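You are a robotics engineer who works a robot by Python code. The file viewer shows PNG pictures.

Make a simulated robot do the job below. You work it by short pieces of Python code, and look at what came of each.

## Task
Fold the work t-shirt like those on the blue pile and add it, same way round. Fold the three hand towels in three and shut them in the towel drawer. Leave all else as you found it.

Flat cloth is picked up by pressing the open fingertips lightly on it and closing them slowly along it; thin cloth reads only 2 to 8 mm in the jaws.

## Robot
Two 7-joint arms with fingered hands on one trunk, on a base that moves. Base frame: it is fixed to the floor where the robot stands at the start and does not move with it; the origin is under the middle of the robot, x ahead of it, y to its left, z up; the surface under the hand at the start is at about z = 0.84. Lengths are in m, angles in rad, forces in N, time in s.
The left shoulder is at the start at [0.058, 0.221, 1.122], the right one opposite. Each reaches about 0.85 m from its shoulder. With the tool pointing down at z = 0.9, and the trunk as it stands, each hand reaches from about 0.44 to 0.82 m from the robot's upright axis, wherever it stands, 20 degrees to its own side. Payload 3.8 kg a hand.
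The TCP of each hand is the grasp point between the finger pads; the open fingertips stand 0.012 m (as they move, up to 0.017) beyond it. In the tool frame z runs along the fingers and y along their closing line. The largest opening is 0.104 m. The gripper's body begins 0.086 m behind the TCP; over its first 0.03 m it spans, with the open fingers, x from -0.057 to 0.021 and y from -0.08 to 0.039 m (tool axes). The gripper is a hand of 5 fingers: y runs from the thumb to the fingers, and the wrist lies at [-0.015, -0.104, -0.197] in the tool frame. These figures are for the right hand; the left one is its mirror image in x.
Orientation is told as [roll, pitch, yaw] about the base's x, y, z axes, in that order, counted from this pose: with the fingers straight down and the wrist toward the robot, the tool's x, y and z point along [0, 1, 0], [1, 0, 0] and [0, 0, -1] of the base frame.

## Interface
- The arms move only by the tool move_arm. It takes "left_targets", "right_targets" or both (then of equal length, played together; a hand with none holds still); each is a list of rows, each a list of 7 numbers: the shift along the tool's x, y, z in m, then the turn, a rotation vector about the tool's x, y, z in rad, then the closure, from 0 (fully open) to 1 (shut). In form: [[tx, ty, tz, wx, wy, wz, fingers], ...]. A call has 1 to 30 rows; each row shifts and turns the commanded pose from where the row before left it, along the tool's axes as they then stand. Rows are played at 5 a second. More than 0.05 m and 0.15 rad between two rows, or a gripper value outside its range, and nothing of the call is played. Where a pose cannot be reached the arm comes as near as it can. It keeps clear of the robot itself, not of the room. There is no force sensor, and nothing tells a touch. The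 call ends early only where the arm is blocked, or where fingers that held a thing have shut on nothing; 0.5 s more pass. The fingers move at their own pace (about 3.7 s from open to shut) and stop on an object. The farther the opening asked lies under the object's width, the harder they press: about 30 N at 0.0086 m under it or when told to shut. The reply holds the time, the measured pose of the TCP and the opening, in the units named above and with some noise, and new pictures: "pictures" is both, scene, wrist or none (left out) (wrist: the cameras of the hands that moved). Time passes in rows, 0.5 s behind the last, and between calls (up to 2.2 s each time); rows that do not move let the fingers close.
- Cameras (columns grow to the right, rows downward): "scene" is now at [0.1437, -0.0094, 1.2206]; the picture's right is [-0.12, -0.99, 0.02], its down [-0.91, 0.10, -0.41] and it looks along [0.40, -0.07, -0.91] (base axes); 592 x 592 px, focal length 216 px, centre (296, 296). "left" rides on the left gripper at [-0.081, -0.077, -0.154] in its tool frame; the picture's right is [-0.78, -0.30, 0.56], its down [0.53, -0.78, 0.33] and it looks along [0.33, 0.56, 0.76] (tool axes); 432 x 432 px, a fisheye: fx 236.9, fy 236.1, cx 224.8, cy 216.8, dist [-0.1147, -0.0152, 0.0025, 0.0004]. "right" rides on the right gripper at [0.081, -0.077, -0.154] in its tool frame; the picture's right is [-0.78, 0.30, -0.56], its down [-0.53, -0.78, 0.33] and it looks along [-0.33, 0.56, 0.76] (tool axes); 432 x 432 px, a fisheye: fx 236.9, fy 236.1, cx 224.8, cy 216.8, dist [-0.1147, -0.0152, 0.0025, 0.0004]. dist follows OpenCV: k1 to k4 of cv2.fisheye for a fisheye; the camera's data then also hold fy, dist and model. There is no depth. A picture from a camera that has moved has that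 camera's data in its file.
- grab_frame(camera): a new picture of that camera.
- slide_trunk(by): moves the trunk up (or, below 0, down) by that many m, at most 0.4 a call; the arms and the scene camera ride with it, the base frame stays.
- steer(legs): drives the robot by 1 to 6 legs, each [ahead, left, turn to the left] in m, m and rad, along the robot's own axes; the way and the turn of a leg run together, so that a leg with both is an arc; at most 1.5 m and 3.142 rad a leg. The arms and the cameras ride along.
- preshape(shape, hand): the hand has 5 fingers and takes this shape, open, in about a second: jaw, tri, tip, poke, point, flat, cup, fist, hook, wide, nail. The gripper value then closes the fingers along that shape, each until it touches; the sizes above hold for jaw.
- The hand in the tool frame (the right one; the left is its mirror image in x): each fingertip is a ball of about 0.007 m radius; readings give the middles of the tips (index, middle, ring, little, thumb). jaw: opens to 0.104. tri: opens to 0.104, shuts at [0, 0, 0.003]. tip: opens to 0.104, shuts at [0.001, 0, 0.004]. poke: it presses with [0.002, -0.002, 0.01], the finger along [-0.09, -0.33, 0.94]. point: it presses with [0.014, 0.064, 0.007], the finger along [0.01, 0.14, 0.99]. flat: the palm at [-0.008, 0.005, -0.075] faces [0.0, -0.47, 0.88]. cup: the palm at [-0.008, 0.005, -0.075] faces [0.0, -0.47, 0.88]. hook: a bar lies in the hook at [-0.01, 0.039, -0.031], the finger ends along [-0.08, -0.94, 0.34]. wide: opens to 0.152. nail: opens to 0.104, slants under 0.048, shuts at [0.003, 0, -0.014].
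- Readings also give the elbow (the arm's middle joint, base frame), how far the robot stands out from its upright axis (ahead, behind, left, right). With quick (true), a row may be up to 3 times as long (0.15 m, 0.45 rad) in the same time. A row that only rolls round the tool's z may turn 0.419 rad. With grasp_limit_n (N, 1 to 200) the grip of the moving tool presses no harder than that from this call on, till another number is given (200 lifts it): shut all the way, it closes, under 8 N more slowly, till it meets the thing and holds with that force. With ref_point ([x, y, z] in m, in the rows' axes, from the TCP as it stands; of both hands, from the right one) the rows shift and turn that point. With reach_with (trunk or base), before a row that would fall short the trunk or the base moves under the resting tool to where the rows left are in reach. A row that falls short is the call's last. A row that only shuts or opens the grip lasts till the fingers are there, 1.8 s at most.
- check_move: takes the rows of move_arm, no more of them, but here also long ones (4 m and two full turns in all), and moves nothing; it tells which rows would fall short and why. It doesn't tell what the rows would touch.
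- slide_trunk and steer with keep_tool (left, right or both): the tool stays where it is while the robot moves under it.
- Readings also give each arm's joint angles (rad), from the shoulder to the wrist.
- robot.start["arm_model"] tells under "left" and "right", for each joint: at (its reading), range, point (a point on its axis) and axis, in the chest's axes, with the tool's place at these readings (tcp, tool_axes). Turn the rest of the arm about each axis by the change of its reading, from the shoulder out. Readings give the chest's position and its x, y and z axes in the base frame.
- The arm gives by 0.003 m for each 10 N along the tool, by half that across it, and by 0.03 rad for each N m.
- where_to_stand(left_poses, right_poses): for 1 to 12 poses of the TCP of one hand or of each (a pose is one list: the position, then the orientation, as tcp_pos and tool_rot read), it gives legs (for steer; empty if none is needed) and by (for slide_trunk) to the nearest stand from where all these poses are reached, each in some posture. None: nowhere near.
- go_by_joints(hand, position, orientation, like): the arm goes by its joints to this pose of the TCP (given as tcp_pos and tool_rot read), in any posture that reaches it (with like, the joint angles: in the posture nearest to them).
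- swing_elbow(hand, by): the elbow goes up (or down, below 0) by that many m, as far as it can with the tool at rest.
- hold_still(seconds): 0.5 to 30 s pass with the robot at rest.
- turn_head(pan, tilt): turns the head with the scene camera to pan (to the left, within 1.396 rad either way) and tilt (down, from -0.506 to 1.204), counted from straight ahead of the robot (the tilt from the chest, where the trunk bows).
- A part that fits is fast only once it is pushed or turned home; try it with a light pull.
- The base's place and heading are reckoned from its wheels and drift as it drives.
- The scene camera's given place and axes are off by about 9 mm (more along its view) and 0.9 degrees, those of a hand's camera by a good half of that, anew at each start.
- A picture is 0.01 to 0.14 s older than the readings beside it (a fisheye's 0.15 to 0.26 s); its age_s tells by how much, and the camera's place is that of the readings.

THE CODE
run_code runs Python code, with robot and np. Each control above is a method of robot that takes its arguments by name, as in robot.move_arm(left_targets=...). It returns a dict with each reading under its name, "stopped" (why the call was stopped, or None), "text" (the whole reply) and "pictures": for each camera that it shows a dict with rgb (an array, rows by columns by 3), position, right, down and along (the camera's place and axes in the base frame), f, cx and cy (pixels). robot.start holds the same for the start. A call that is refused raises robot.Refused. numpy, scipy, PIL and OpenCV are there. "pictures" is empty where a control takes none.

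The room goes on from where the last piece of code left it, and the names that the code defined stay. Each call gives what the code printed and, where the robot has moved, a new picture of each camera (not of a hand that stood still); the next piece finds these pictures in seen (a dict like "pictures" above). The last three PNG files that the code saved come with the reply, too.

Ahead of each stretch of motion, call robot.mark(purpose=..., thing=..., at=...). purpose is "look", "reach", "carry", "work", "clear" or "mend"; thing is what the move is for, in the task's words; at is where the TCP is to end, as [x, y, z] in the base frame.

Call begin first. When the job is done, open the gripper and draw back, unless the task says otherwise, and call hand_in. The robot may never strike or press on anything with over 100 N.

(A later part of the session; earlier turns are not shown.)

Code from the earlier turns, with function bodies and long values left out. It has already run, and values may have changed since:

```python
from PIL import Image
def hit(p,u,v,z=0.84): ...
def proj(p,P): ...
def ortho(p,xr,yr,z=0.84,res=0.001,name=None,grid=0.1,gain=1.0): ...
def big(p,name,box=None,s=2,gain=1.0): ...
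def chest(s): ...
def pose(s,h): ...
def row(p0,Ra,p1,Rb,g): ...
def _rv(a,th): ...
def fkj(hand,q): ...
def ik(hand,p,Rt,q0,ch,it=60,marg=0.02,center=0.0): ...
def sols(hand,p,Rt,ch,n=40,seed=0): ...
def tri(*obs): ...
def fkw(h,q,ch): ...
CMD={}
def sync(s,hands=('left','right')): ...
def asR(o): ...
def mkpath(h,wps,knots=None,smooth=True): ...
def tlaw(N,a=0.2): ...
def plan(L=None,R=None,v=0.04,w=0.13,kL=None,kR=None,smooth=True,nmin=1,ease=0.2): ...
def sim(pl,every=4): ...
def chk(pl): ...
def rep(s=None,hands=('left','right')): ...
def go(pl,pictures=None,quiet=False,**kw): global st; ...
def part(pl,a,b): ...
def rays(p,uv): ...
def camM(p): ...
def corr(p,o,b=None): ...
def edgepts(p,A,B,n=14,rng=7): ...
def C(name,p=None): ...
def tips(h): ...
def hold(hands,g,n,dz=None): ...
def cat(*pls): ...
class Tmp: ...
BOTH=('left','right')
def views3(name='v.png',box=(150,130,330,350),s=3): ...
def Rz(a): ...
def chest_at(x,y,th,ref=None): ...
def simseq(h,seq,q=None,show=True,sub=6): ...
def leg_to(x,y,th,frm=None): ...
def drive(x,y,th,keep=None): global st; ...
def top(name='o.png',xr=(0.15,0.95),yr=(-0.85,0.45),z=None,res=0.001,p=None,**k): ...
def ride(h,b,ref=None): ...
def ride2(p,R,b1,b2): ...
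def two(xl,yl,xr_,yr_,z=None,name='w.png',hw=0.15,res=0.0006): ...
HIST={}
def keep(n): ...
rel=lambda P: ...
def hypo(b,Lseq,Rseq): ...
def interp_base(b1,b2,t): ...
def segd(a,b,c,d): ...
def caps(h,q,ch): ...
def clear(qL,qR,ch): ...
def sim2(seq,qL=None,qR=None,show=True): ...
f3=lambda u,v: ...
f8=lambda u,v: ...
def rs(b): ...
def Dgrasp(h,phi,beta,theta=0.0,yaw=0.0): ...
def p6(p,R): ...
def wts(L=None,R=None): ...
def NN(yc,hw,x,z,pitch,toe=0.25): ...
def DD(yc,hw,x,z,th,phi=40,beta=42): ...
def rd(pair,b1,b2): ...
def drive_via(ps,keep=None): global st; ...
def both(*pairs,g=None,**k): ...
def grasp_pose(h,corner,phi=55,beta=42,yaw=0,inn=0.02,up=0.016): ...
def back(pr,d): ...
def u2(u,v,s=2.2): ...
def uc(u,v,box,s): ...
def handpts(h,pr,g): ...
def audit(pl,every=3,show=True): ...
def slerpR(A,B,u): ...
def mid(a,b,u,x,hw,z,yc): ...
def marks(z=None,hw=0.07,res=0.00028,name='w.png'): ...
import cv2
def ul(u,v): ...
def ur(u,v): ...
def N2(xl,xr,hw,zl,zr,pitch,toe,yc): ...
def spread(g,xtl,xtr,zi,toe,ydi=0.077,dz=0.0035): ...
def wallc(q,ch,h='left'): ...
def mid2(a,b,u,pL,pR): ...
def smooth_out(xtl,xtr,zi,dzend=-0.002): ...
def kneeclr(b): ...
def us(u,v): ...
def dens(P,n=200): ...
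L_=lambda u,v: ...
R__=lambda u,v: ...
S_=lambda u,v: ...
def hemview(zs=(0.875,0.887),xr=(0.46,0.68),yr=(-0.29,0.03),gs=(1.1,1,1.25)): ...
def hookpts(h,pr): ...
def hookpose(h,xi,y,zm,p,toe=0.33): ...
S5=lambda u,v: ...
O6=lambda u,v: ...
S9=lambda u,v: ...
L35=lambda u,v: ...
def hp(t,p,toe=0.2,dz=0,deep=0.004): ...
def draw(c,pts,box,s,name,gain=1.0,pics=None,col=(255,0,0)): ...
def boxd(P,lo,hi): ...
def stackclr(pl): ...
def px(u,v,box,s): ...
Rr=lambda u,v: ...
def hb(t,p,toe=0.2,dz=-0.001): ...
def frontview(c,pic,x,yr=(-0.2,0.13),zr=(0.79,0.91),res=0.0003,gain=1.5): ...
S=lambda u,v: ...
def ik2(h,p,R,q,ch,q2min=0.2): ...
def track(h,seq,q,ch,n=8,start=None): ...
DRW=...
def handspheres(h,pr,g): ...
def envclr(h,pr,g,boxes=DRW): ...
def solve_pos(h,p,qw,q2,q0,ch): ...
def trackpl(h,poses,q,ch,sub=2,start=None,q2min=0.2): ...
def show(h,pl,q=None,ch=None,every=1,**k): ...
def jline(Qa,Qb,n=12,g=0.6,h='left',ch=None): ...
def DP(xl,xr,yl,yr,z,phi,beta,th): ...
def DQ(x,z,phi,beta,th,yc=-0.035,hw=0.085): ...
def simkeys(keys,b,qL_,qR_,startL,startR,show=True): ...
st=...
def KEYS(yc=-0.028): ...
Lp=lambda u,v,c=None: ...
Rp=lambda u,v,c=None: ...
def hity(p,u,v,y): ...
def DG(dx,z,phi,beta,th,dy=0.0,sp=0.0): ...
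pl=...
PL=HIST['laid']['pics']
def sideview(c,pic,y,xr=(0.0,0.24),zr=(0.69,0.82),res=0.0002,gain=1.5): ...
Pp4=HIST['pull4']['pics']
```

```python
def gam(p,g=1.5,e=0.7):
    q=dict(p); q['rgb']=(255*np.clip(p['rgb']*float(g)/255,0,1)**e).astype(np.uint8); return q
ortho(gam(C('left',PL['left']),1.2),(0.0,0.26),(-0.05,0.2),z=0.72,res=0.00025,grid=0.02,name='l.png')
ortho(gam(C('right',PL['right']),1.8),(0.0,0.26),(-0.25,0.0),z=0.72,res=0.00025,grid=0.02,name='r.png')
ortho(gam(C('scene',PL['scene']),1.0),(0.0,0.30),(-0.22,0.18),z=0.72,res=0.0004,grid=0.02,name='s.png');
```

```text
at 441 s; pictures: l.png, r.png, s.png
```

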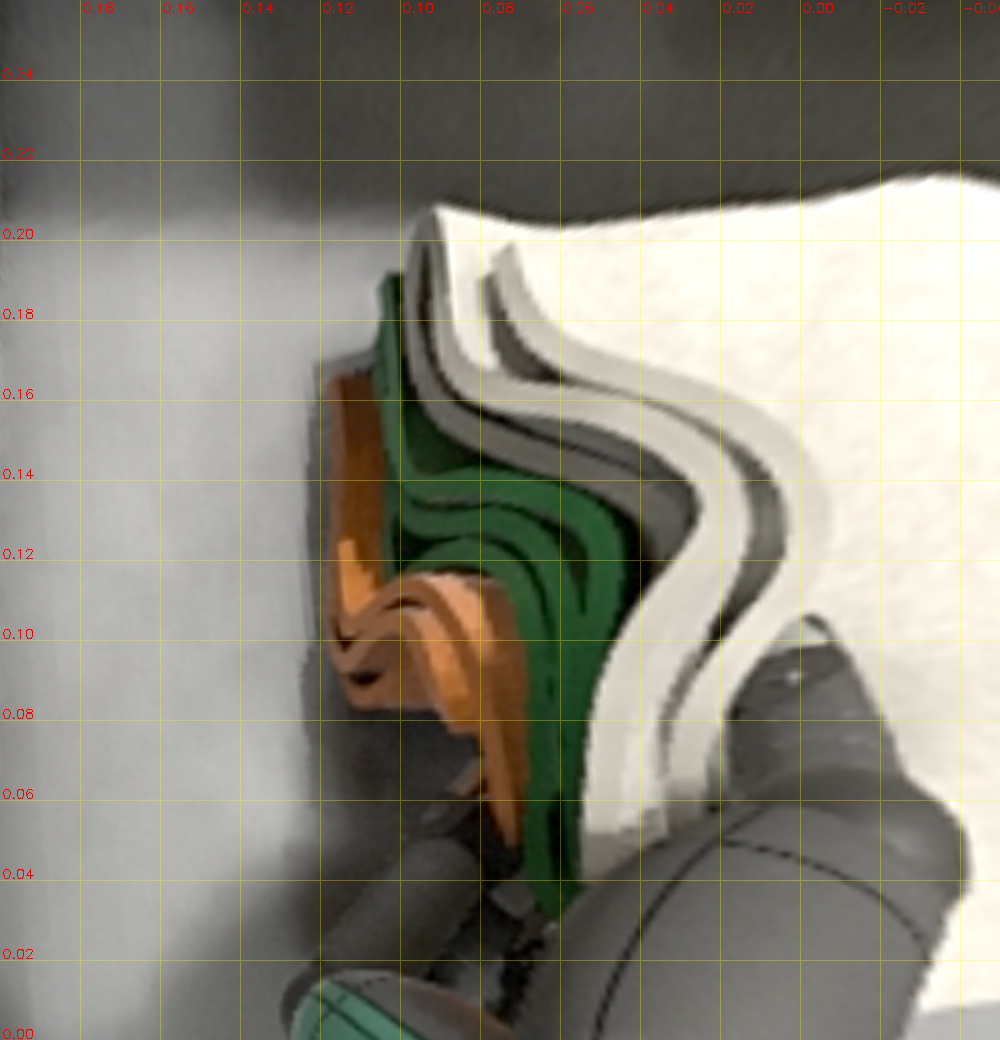

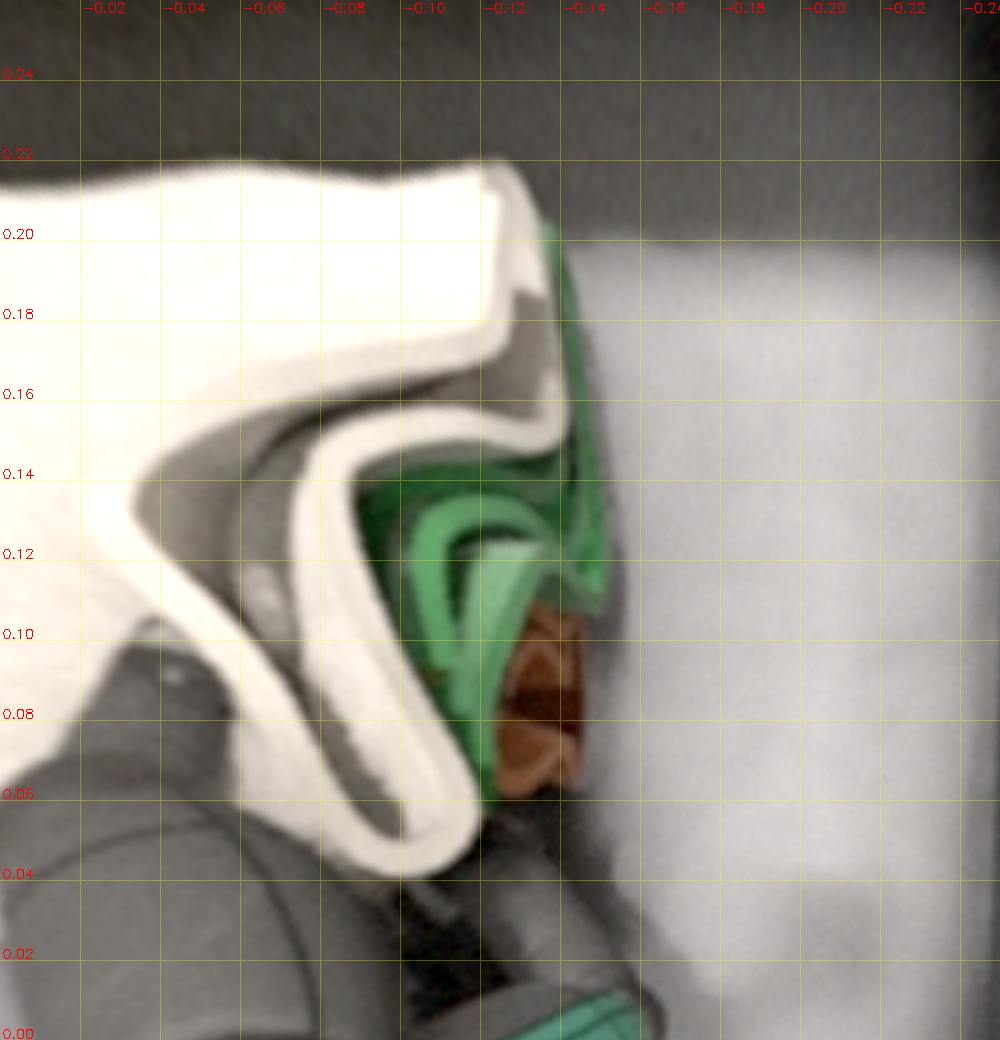

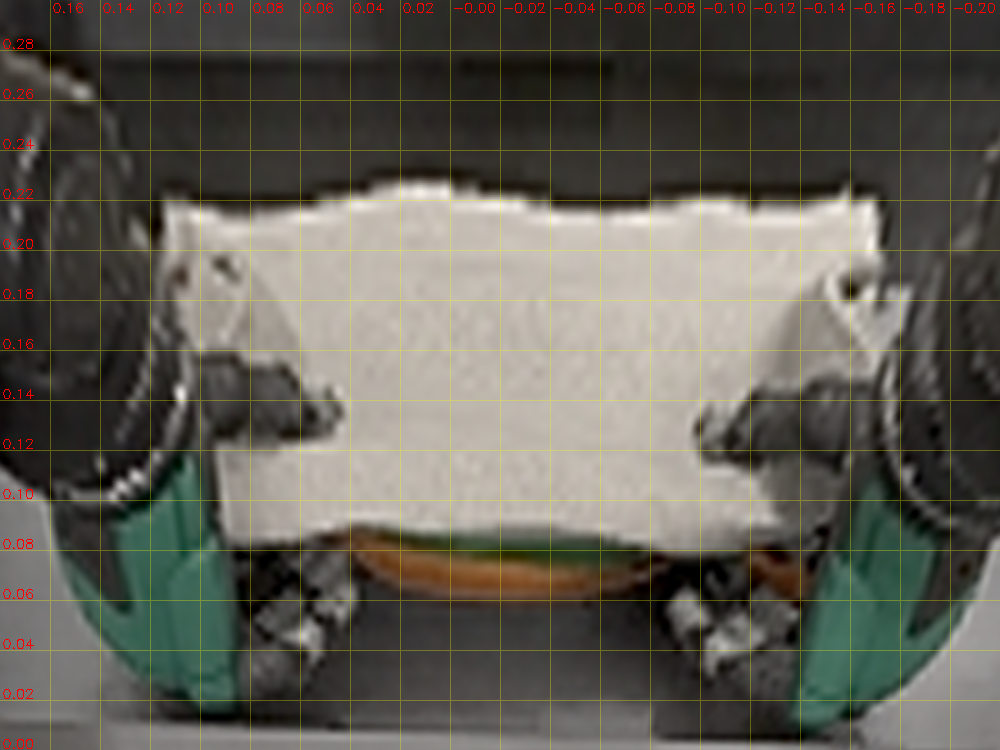

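```python
big(PL['left'],'l.png',(0,30,220,250),4,1.5); big(PL['right'],'r.png',(250,30,432,260),4,2.0)
for h in BOTH:
    Pp,r=handspheres(h,CMD[h][:2],0.98); d=boxd(Pp,*DRW[0])-r; k=np.argsort(d)[:4]; print(h,k,d[k].round(3),Pp[k].round(3))
ch=chest(st)
for phi in (55,65,75):
  for beta in (40,50):
    for th in (84,92):
        R=Dgrasp('right',phi,beta,th,-0.026); Pp,r=handspheres('right',([0,0,0],R),0.98)
        z0=0.713+0.004-(Pp[:,2]-r).min()
        xs=np.arange(0.14,-0.03,-0.002); xm=[x for x in xs if envclr('right',([x,-0.11,z0],R),0.98)[0]>0.003][-1]
        ys=np.arange(-0.1,-0.22,-0.002); ym=[y for y in ys if envclr('right',([0.1,y,z0],R),0.98)[2]>0.003][-1]
        s=''
        for h,y in (('left',0.064),('right',-0.114)):
            Rh=Dgrasp(h,phi,beta,th,-0.026); o=trackpl(h,[(CMD[h][0]+(np.array([0.04,y,z0])-CMD[h][0])*u,slerpR(CMD[h][1],Rh,u)) for u in np.linspace(0,1,7)[1:]],np.array(st[h+'_joint angles']),ch,q2min=0.1)
            s+=' %s q%s elb %s %.3f'%(h[0],o[-1][0][4:].round(2),o[-1][2].round(2),o[-1][1])
        print(phi,beta,th,'z %.3f xmin %.3f ymin %.3f'%(z0,xm,ym),s)
```

```text
left [20 15 11 21] [0.018 0.025 0.035 0.039] [[-0.009  0.096  0.821]
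 [-0.013  0.09   0.77 ]
 [-0.003  0.1    0.771]
 [ 0.001  0.105  0.862]]
right [20 15 11 19] [0.012 0.018 0.028 0.033] [[-0.016 -0.142  0.821]
 [-0.02  -0.135  0.77 ]
 [-0.01  -0.146  0.771]
 [ 0.005 -0.164  0.823]]
55 40 84 z 0.743 xmin 0.058 ymin -0.164  l q[ 0.4  -1.59  2.64] elb [-0.33  0.27  0.87] 0.000 r q[ 0.41 -1.62  2.52] elb [-0.35 -0.26  0.86] 0.000
55 40 92 z 0.740 xmin 0.048 ymin -0.164  l q[ 0.45 -1.7   2.63] elb [-0.31  0.26  0.88] 0.000 r q[ 0.45 -1.73  2.52] elb [-0.33 -0.25  0.88] 0.000
55 50 84 z 0.738 xmin 0.050 ymin -0.168  l q[ 0.33 -1.73  2.68] elb [-0.3   0.25  0.88] 0.000 r q[ 0.33 -1.74  2.57] elb [-0.32 -0.25  0.88] 0.000
55 50 92 z 0.735 xmin 0.044 ymin -0.168  l q[ 0.4  -1.81  2.66] elb [-0.28  0.24  0.9 ] 0.000 r q[ 0.37 -1.83  2.55] elb [-0.3  -0.24  0.89] 0.000
65 40 84 z 0.743 xmin 0.050 ymin -0.156  l q[ 0.48 -1.6   2.47] elb [-0.32  0.28  0.87] 0.000 r q[ 0.49 -1.62  2.35] elb [-0.34 -0.27  0.87] 0.000
65 40 92 z 0.740 xmin 0.040 ymin -0.158  l q[ 0.53 -1.7   2.46] elb [-0.3   0.26  0.89] 0.000 r q[ 0.52 -1.73  2.35] elb [-0.32 -0.26  0.88] 0.000
65 50 84 z 0.737 xmin 0.042 ymin -0.162  l q[ 0.39 -1.72  2.52] elb [-0.3   0.26  0.89] 0.000 r q[ 0.38 -1.73  2.41] elb [-0.32 -0.26  0.88] 0.000
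65 50 92 z 0.735 xmin 0.038 ymin -0.162  l q[ 0.44 -1.8   2.49] elb [-0.28  0.25  0.9 ] 0.000 r q[ 0.43 -1.82  2.39] elb [-0.3  -0.25  0.9 ] 0.000
75 40 84 z 0.742 xmin 0.040 ymin -0.152  l q[ 0.55 -1.6   2.29] elb [-0.31  0.28  0.88] 0.000 r q[ 0.55 -1.63  2.18] elb [-0.33 -0.28  0.88] 0.000
75 40 92 z 0.740 xmin 0.030 ymin -0.152  l q[ 0.59 -1.7   2.28] elb [-0.29  0.27  0.9 ] 0.000 r q[ 0.58 -1.73  2.17] elb [-0.31 -0.27  0.89] 0.000
75 50 84 z 0.737 xmin 0.034 ymin -0.158  l q[ 0.44 -1.7   2.36] elb [-0.29  0.27  0.89] 0.000 r q[ 0.43 -1.72  2.25] elb [-0.31 -0.27  0.89] 0.000
75 50 92 z 0.735 xmin 0.028 ymin -0.158  l q[ 0.49 -1.78  2.32] elb [-0.27  0.25  0.91] 0.000 r q[ 0.47 -1.81  2.22] elb [-0.29 -0.25  0.9 ] 0.000
at 441 s; pictures: l.png, r.png
```

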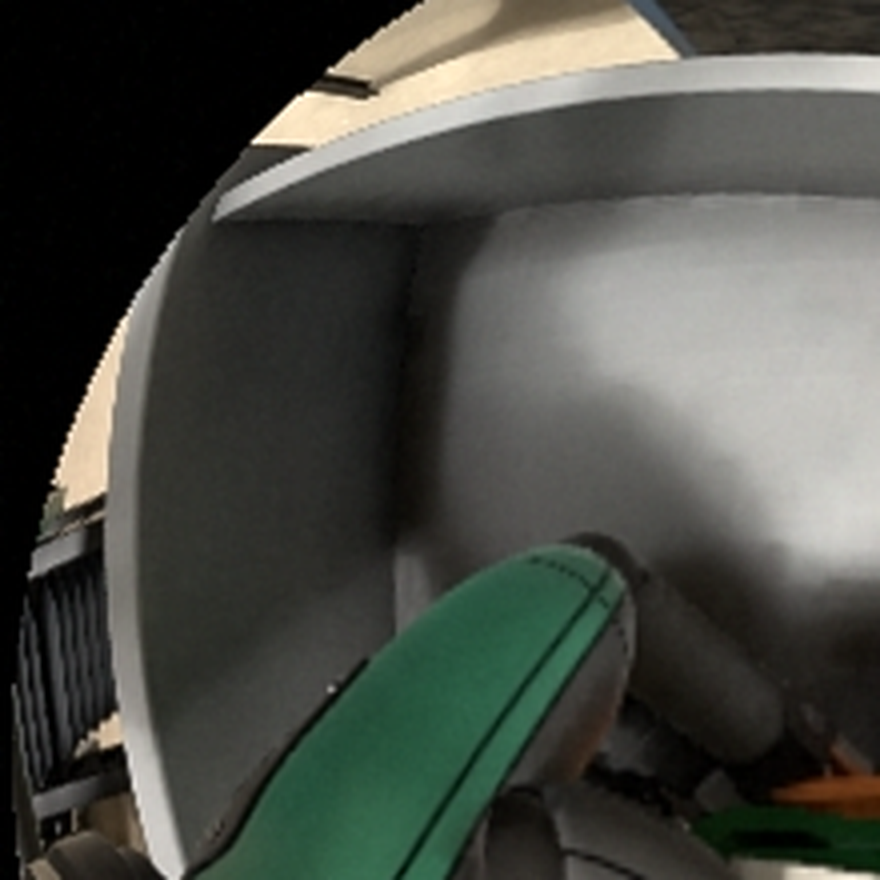

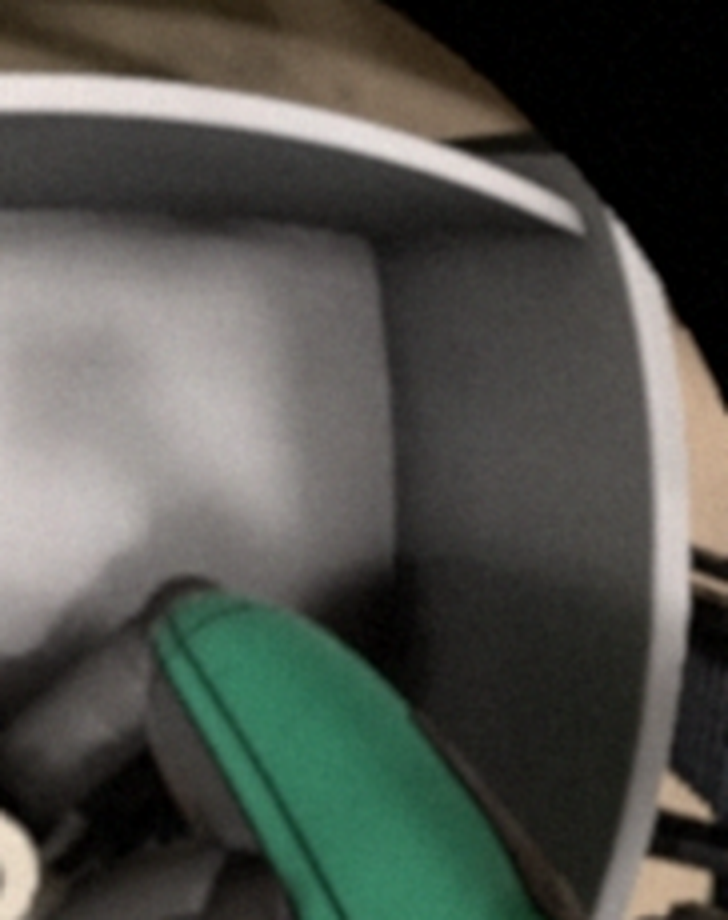

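```python
cL,cR=C('left',PL['left']),C('right',PL['right'])
print('L foot',hit(cL,*px(402,400,(0,30),4),z=0.713),hit(cL,*px(396,600,(0,30),4),z=0.713),'top',hit(cL,*px(142,450,(0,30),4),z=0.808),hit(cL,*px(142,700,(0,30),4),z=0.808))
print('R foot',hit(cR,*px(393,400,(250,30),4),z=0.713),hit(cR,*px(397,560,(250,30),4),z=0.713),'top',hit(cR,*px(655,450,(250,30),4),z=0.808),hit(cR,*px(650,700,(250,30),4),z=0.808))
print('L side',hit(cL,*px(700,193,(0,30),4),z=0.713),hit(cL,*px(700,90,(0,30),4),z=0.80),'R side',hit(cR,*px(50,210,(250,30),4),z=0.713),hit(cR,*px(50,113,(250,30),4),z=0.80))
PT=np.array([0,-0.009,0.005]); pin={h:CMD[h][0]+CMD[h][1]@PT for h in BOTH}; print(pin)
def PP(d,phi,beta,th,sp=0.0,dxl=0.0):
    out=[]
    for h,s in (('left',1),('right',-1)):
        R=Dgrasp(h,phi,beta,th,-0.026); out.append((pin[h]+np.array(d)+[dxl if s==1 else 0,s*sp,0]-R@PT,R))
    return tuple(out)
pl=both(PP([-0.014,0,0.004],57,37,88,0.001),PP([-0.034,0,-0.002],69,36,91,0.002),g=1.0,v=0.012,w=0.09)
for h in BOTH:
    show(h,pl,q2min=0.1); print([envclr(h,(p,R),0.98) for p,R,g in pl[h][1]][-1])
chk(pl)
```

```text
L foot [-0.047  0.162  0.713] [-0.049  0.112  0.713] top [-0.051  0.168  0.808] [-0.056  0.124  0.808]
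R foot [-0.056 -0.205  0.713] [-0.055 -0.165  0.713] top [-0.06  -0.21   0.808] [-0.061 -0.166  0.808]
L side [0.024 0.206 0.713] [0.043 0.206 0.8  ] R side [ 0.022 -0.249  0.713] [ 0.036 -0.249  0.8  ]
{'left': array([0.082, 0.057, 0.757]), 'right': array([ 0.076, -0.107,  0.757])}
0 [0.073 0.065 0.754] q [ 0.68  0.11 -0.41  1.46  0.38 -1.57  2.72] b [-1.46 -0.58] elb [-0.308  0.252  0.878] env 0.015 
1 [0.068 0.065 0.756] q [ 0.69  0.13 -0.41  1.46  0.43 -1.6   2.64] b [-1.45 -0.66] elb [-0.306  0.257  0.88 ] env 0.017 
2 [0.063 0.066 0.756] q [ 0.7   0.15 -0.4   1.45  0.48 -1.62  2.56] b [-1.44 -0.74] elb [-0.303  0.261  0.882] env 0.018 
3 [0.057 0.067 0.755] q [ 0.71  0.16 -0.4   1.44  0.52 -1.64  2.49] b [-1.42 -0.82] elb [-0.302  0.266  0.884] env 0.017 
4 [0.05  0.067 0.753] q [ 0.71  0.17 -0.4   1.43  0.57 -1.65  2.41] b [-1.39 -0.89] elb [-0.3    0.27   0.885] env 0.015 
5 [0.044 0.068 0.75 ] q [ 0.72  0.18 -0.41  1.42  0.59 -1.66  2.36] b [-1.38 -0.93] elb [-0.3    0.272  0.886] env 0.012 
[0.014, 0.033, 0.299, 0.012, 0.098]
0 [ 0.067 -0.115  0.754] q [ 0.63  0.15 -0.29  1.51  0.38 -1.6   2.61] b [-1.49 -0.6 ] elb [-0.332 -0.247  0.871] env 0.012 
1 [ 0.063 -0.115  0.756] q [ 0.64  0.17 -0.29  1.5   0.43 -1.63  2.54] b [-1.48 -0.68] elb [-0.329 -0.253  0.874] env 0.013 
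2 [ 0.057 -0.116  0.756] q [ 0.65  0.19 -0.28  1.49  0.48 -1.65  2.46] b [-1.46 -0.77] elb [-0.327 -0.258  0.876] env 0.013 
3 [ 0.051 -0.117  0.755] q [ 0.66  0.2  -0.28  1.48  0.53 -1.67  2.39] b [-1.45 -0.84] elb [-0.325 -0.262  0.878] env 0.01 
4 [ 0.044 -0.118  0.753] q [ 0.66  0.22 -0.29  1.46  0.57 -1.69  2.31] b [-1.43 -0.91] elb [-0.324 -0.267  0.88 ] env 0.007 
5 [ 0.039 -0.118  0.75 ] q [ 0.67  0.23 -0.29  1.45  0.59 -1.7   2.26] b [-1.41 -0.95] elb [-0.324 -0.27   0.881] env 0.005 
[0.005, 0.299, 0.035, 0.012, 0.107]
CHECK: every row is in reach
at 441 s; pictures: scene
```

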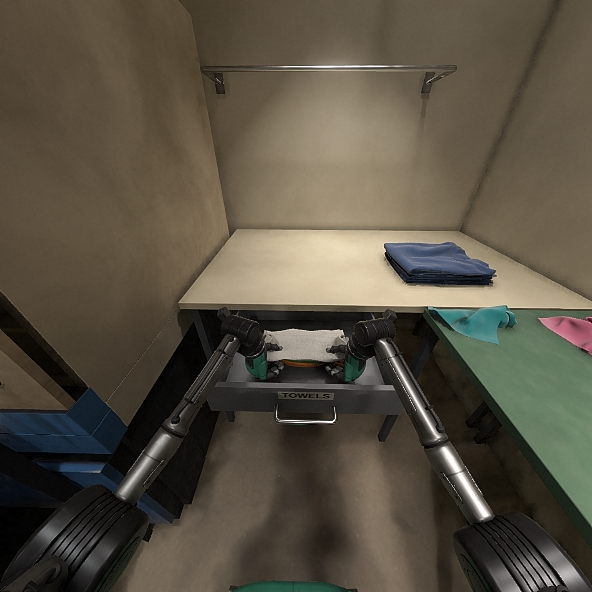

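```python
pl=both(PP([-0.016,0,0.005],57,37,88,0.001),PP([-0.04,0,-0.002],69,36,91,0.002),g=1.0,v=0.012,w=0.09)
robot.mark(purpose='carry',thing='hand towels',at=[0.036,-0.025,0.75])
go(pl,pictures='both'); keep('laid2')
def views(pics,z=0.72,xr=(-0.04,0.24)):
    a=ortho(gam(C('left',pics['left']),1.2),xr,(0.0,0.2),z=z,res=0.0003,grid=0.02)
    b=ortho(gam(C('right',pics['right']),1.8),xr,(-0.24,-0.04),z=z,res=0.0003,grid=0.02)
    Image.fromarray(np.hstack([a,b])).save('o.png'); big(pics['scene'],'s.png',(220,290,400,410),6,1.3)
views(st['pictures'])
```

```text
t 442.8 stopped None base [-0.5399, 0.0173, -0.02] chest [-0.5171, 0.0143, 1.1261] out [0.59, 0.36, 0.34, 0.36]
  left [0.0381, 0.0655, 0.7495] [0.033, 0.941, 1.937] w 0.0023 elb [-0.301, 0.285, 0.8868] q [0.716, 0.23, -0.463, 1.45, 0.654, -1.644, 2.409] dev [-0.    -0.002 -0.001]
  right [0.0331, -0.1147, 0.7502] [-0.031, 0.937, -1.993] w 0.0003 elb [-0.3272, -0.2841, 0.8829] q [0.665, 0.286, -0.351, 1.489, 0.661, -1.681, 2.32] dev [ 0.     0.003 -0.   ]
at 443 s; pictures: scene, right, left, o.png, s.png
```

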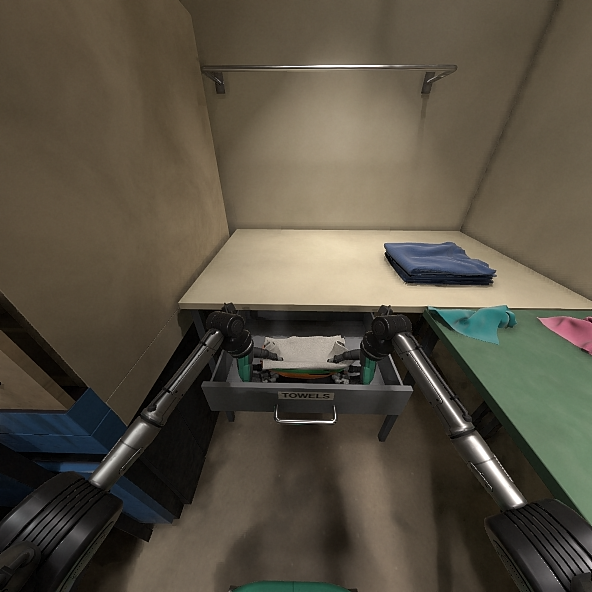

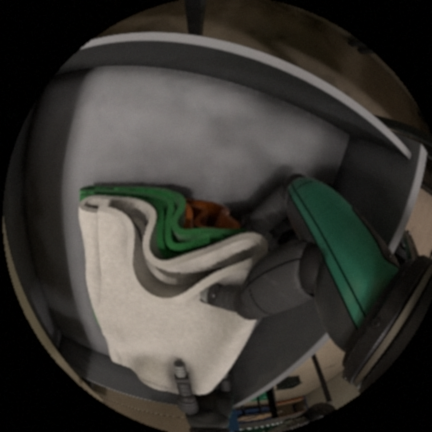

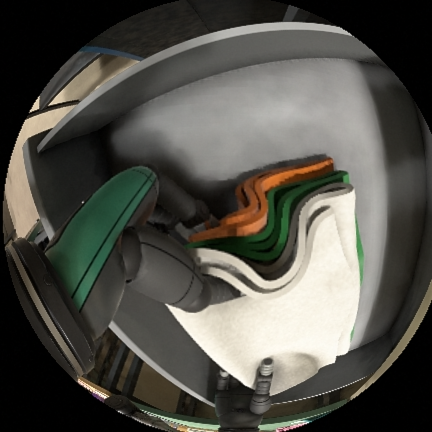

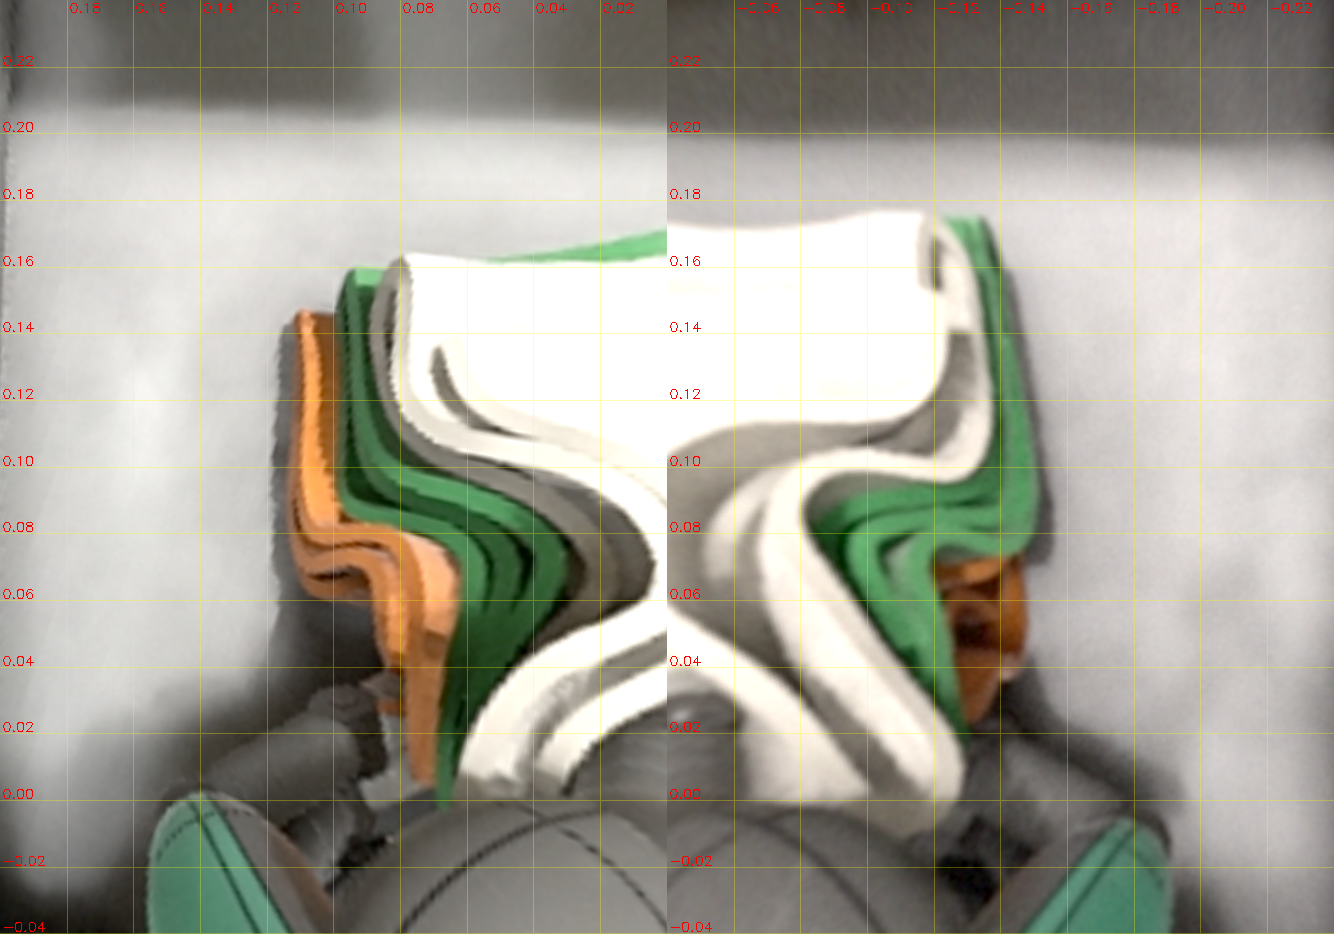

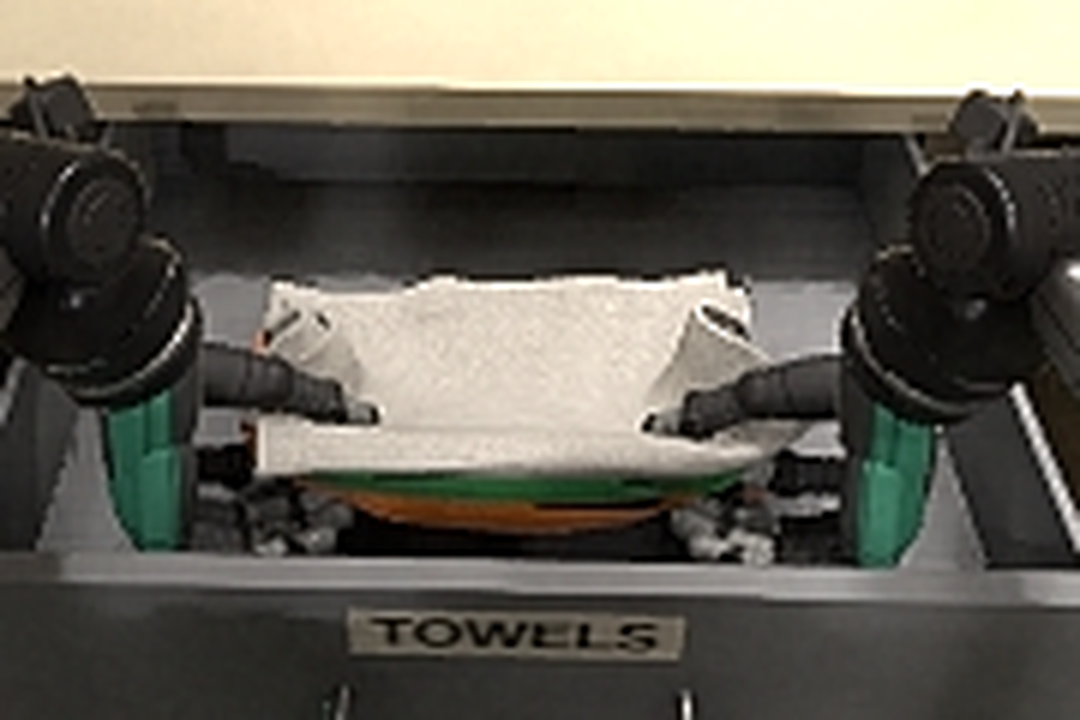

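```python
DRW[1]=([-0.05,0.200,0.70],[0.21,0.21,0.801]); DRW[2]=([-0.06,-0.258,0.70],[0.21,-0.247,0.801])
print(tips('left').round(3),tips('right').round(3))
def tippose(h,tip,phi,beta,th,g):
    s=1 if h=='right' else -1; R=Dgrasp(h,phi,beta,th,-0.026)
    return (np.array(tip)-R@np.array([0.006*s,0.007+0.052*(1-g),0.004]),R,g)
def REL(h):
    t0=tips(h)[0]; s=1 if h=='left' else -1; ye=0.143 if h=='left' else -0.180
    return [tippose(h,[t0[0]-0.002,t0[1]+s*0.016,0.731],72,42,91,0.68),
            tippose(h,[t0[0]-0.004,t0[1]+(ye-t0[1])*0.6,0.728],75,47,91,0.40),
            tippose(h,[t0[0]-0.004,ye,0.730],76,49,90,0.18),
            tippose(h,[t0[0]+0.004,ye+s*0.004,0.775],70,46,88,0.18),
            tippose(h,[t0[0]+0.012,ye+s*0.002,0.82],60,40,86,0.18)]
kn=[0.3,0.55,0.76,0.88,1]
pl=plan(L=REL('left'),R=REL('right'),kL=kn,kR=kn,nmin=20,ease=0.01)
for h in BOTH:
    o=trackpl(h,pl[h][1],np.array(st[h+'_joint angles']),chest(st),q2min=0.1)
    for (q,e,E),(p,R,g) in list(zip(o,pl[h][1]))[1::2]:
        Pp,r=handspheres(h,(p,R),g); print(h[0],p.round(3),'g%.2f'%g,'elb',E.round(3),q[4:].round(2),envclr(h,(p,R),g)[:4],'ring',Pp[8].round(3),'thumb',Pp[16].round(3))
chk(pl)
```

```text
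[[ 0.046  0.068  0.739]
 [ 0.028  0.061  0.74 ]
 [ 0.011  0.056  0.75 ]
 [-0.005  0.062  0.756]
 [ 0.048  0.047  0.769]] [[ 0.039 -0.117  0.742]
 [ 0.023 -0.109  0.742]
 [ 0.007 -0.104  0.749]
 [-0.01  -0.108  0.757]
 [ 0.043 -0.097  0.769]]
l [0.04  0.068 0.75 ] g0.89 elb [-0.294  0.283  0.892] [ 0.64 -1.67  2.4 ] [0.011, 0.041, 0.298, 0.011] ring [0.011 0.067 0.74 ] thumb [0.044 0.058 0.759]
l [0.041 0.069 0.751] g0.79 elb [-0.288  0.281  0.897] [ 0.63 -1.69  2.39] [0.014, 0.043, 0.295, 0.009] ring [0.011 0.072 0.737] thumb [0.046 0.055 0.763]
l [0.042 0.07  0.751] g0.68 elb [-0.282  0.279  0.901] [ 0.62 -1.71  2.38] [0.016, 0.043, 0.292, 0.008] ring [0.01  0.078 0.734] thumb [0.048 0.052 0.767]
l [0.042 0.075 0.753] g0.57 elb [-0.277  0.279  0.906] [ 0.62 -1.74  2.36] [0.018, 0.039, 0.292, 0.009] ring [0.009 0.088 0.732] thumb [0.049 0.052 0.772]
l [0.042 0.083 0.755] g0.46 elb [-0.273  0.282  0.91 ] [ 0.61 -1.77  2.34] [0.02, 0.032, 0.296, 0.008] ring [0.008 0.102 0.731] thumb [0.05  0.056 0.778]
l [0.043 0.092 0.758] g0.35 elb [-0.272  0.286  0.912] [ 0.61 -1.79  2.33] [0.021, 0.024, 0.3, 0.008] ring [0.008 0.116 0.731] thumb [0.05  0.06  0.784]
l [0.043 0.103 0.762] g0.24 elb [-0.272  0.292  0.913] [ 0.61 -1.8   2.31] [0.021, 0.014, 0.306, 0.008] ring [0.008 0.131 0.731] thumb [0.051 0.066 0.791]
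l [0.046 0.11  0.776] g0.18 elb [-0.271  0.297  0.916] [ 0.62 -1.82  2.32] [0.023, 0.011, 0.311, 0.02] ring [0.01  0.141 0.742] thumb [0.055 0.071 0.807]
l [0.055 0.115 0.821] g0.18 elb [-0.27   0.301  0.918] [ 0.63 -1.86  2.43] [0.032, 0.011, 0.323, 0.062] ring [0.018 0.139 0.783] thumb [0.067 0.079 0.855]
l [0.064 0.117 0.861] g0.18 elb [-0.274  0.301  0.915] [ 0.64 -1.87  2.57] [0.045, 0.036, 0.34, 0.099] ring [0.026 0.132 0.82 ] thumb [0.078 0.086 0.899]
r [ 0.034 -0.118  0.75 ] g0.89 elb [-0.32  -0.284  0.887] [ 0.65 -1.7   2.31] [0.002, 0.301, 0.039, 0.011] ring [ 0.005 -0.116  0.74 ] thumb [ 0.038 -0.108  0.759]
r [ 0.035 -0.118  0.751] g0.79 elb [-0.314 -0.283  0.891] [ 0.64 -1.72  2.3 ] [0.004, 0.298, 0.042, 0.009] ring [ 0.004 -0.12   0.737] thumb [ 0.04  -0.105  0.763]
r [ 0.036 -0.119  0.751] g0.68 elb [-0.308 -0.282  0.895] [ 0.63 -1.75  2.29] [0.006, 0.294, 0.043, 0.008] ring [ 0.004 -0.125  0.734] thumb [ 0.042 -0.101  0.767]
r [ 0.036 -0.121  0.753] g0.57 elb [-0.302 -0.281  0.9  ] [ 0.61 -1.77  2.28] [0.009, 0.292, 0.041, 0.009] ring [ 0.002 -0.133  0.732] thumb [ 0.044 -0.099  0.772]
r [ 0.036 -0.126  0.755] g0.46 elb [-0.297 -0.282  0.905] [ 0.61 -1.8   2.26] [0.011, 0.292, 0.037, 0.008] ring [ 0.002 -0.143  0.731] thumb [ 0.045 -0.099  0.778]
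r [ 0.037 -0.132  0.758] g0.35 elb [-0.295 -0.285  0.907] [ 0.6  -1.81  2.25] [0.012, 0.293, 0.031, 0.008] ring [ 0.001 -0.154  0.731] thumb [ 0.046 -0.1    0.784]
r [ 0.038 -0.14   0.762] g0.24 elb [-0.295 -0.289  0.909] [ 0.6  -1.82  2.23] [0.013, 0.297, 0.024, 0.008] ring [ 0.001 -0.167  0.731] thumb [ 0.048 -0.104  0.791]
r [ 0.04  -0.147  0.776] g0.18 elb [-0.294 -0.293  0.912] [ 0.61 -1.84  2.24] [0.015, 0.302, 0.02, 0.02] ring [ 0.003 -0.176  0.742] thumb [ 0.051 -0.109  0.807]
r [ 0.05  -0.152  0.821] g0.18 elb [-0.292 -0.296  0.914] [ 0.62 -1.88  2.35] [0.024, 0.314, 0.021, 0.062] ring [ 0.011 -0.174  0.783] thumb [ 0.063 -0.117  0.855]
r [ 0.058 -0.154  0.861] g0.18 elb [-0.295 -0.294  0.911] [ 0.63 -1.89  2.48] [0.038, 0.332, 0.044, 0.099] ring [ 0.02  -0.167  0.82 ] thumb [ 0.073 -0.124  0.899]
CHECK: every row is in reach
at 444 s; pictures: scene
```

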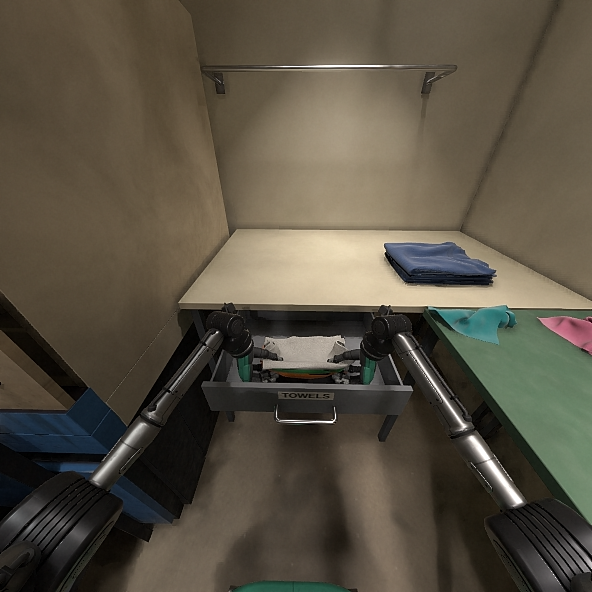

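```python
kn=[0.39,0.73,1]
pl=plan(L=REL('left')[:3],R=REL('right')[:3],kL=kn,kR=kn,nmin=15,ease=0.01)
robot.mark(purpose='clear',thing='hand towels',at=[0.043,0.11,0.765])
go(pl,pictures='both'); keep('released'); views(st['pictures'],xr=(-0.06,0.22)); print(tips('left').round(3),tips('right').round(3))
```

```text
t 447.5 stopped None base [-0.5399, 0.0173, -0.02] chest [-0.5173, 0.0143, 1.1261] out [0.6, 0.36, 0.36, 0.37]
  left [0.0438, 0.1078, 0.7652] [0.002, 0.716, 1.796] w 0.0855 elb [-0.272, 0.293, 0.9138] q [0.855, 0.269, -0.539, 1.379, 0.606, -1.813, 2.302] dev [ 0.  0. -0.]
  right [0.0381, -0.1435, 0.7653] [0.002, 0.717, -1.838] w 0.0825 elb [-0.295, -0.2901, 0.9101] q [0.815, 0.314, -0.457, 1.407, 0.593, -1.829, 2.224] dev [-0.     0.001 -0.   ]
[[ 0.042  0.143  0.729]
 [ 0.026  0.14   0.73 ]
 [ 0.008  0.139  0.733]
 [-0.007  0.146  0.744]
 [ 0.052  0.068  0.796]] [[ 0.035 -0.178  0.73 ]
 [ 0.018 -0.174  0.73 ]
 [ 0.001 -0.172  0.732]
 [-0.016 -0.178  0.743]
 [ 0.049 -0.105  0.797]]
at 447 s; pictures: scene, right, left, o.png, s.png
```

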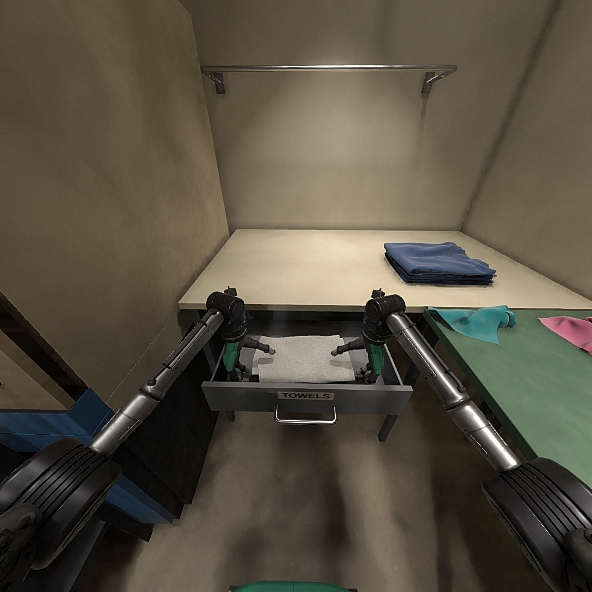

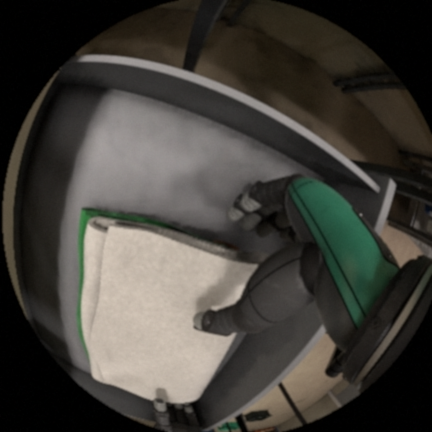

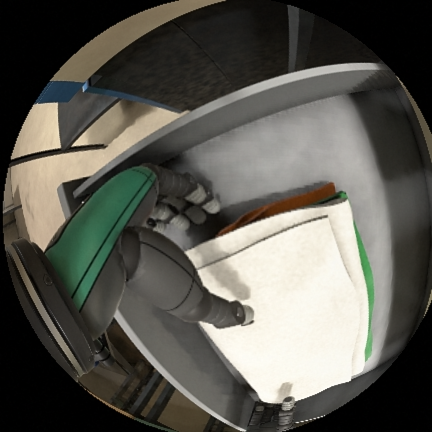

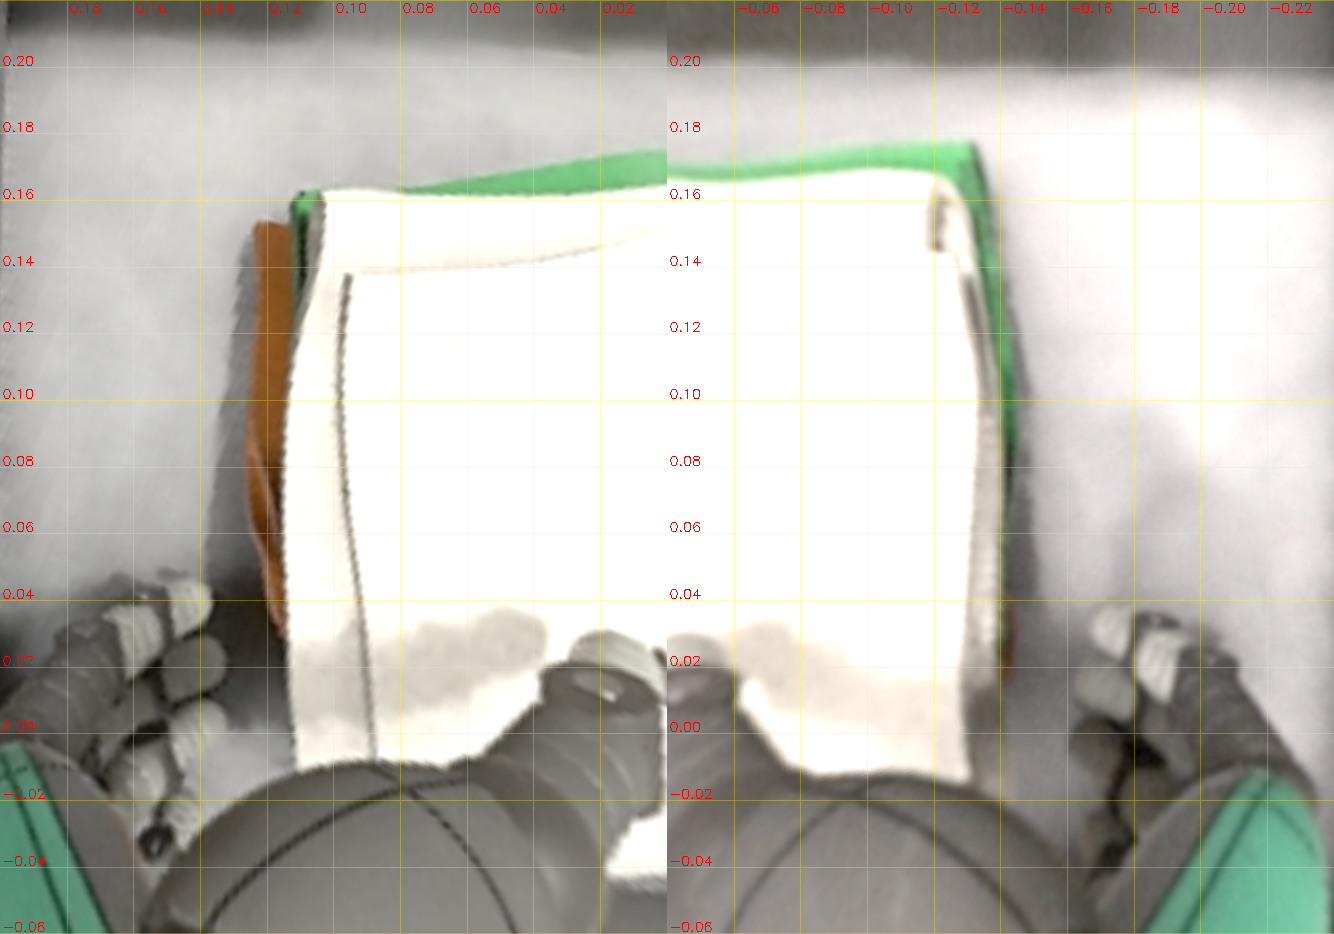

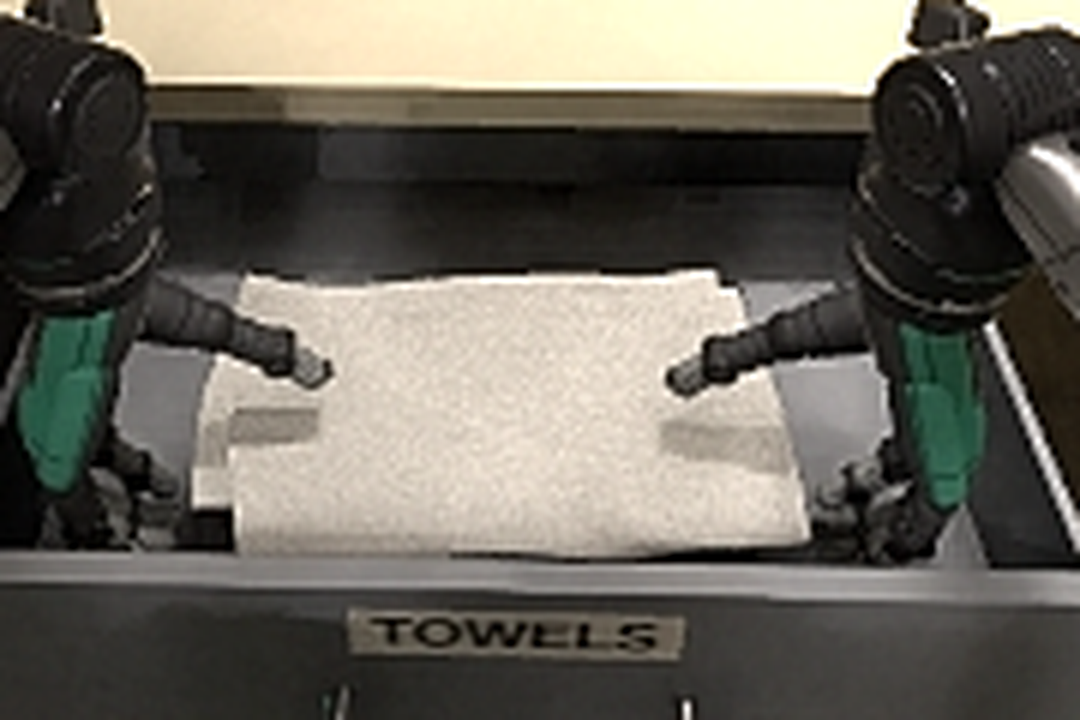

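```python
PRl=HIST['released']['pics']
big(gam(PRl['left'],1.0,0.7),'l.png',(170,160,390,300),5); big(gam(PRl['right'],1.6,0.7),'r.png',(60,180,290,310),5)
print(C('left',PRl['left'])['position'],C('right',PRl['right'])['position'])
```

```text
[0.114 0.165 0.929] [ 0.105 -0.205  0.928]
at 447 s; pictures: l.png, r.png
```

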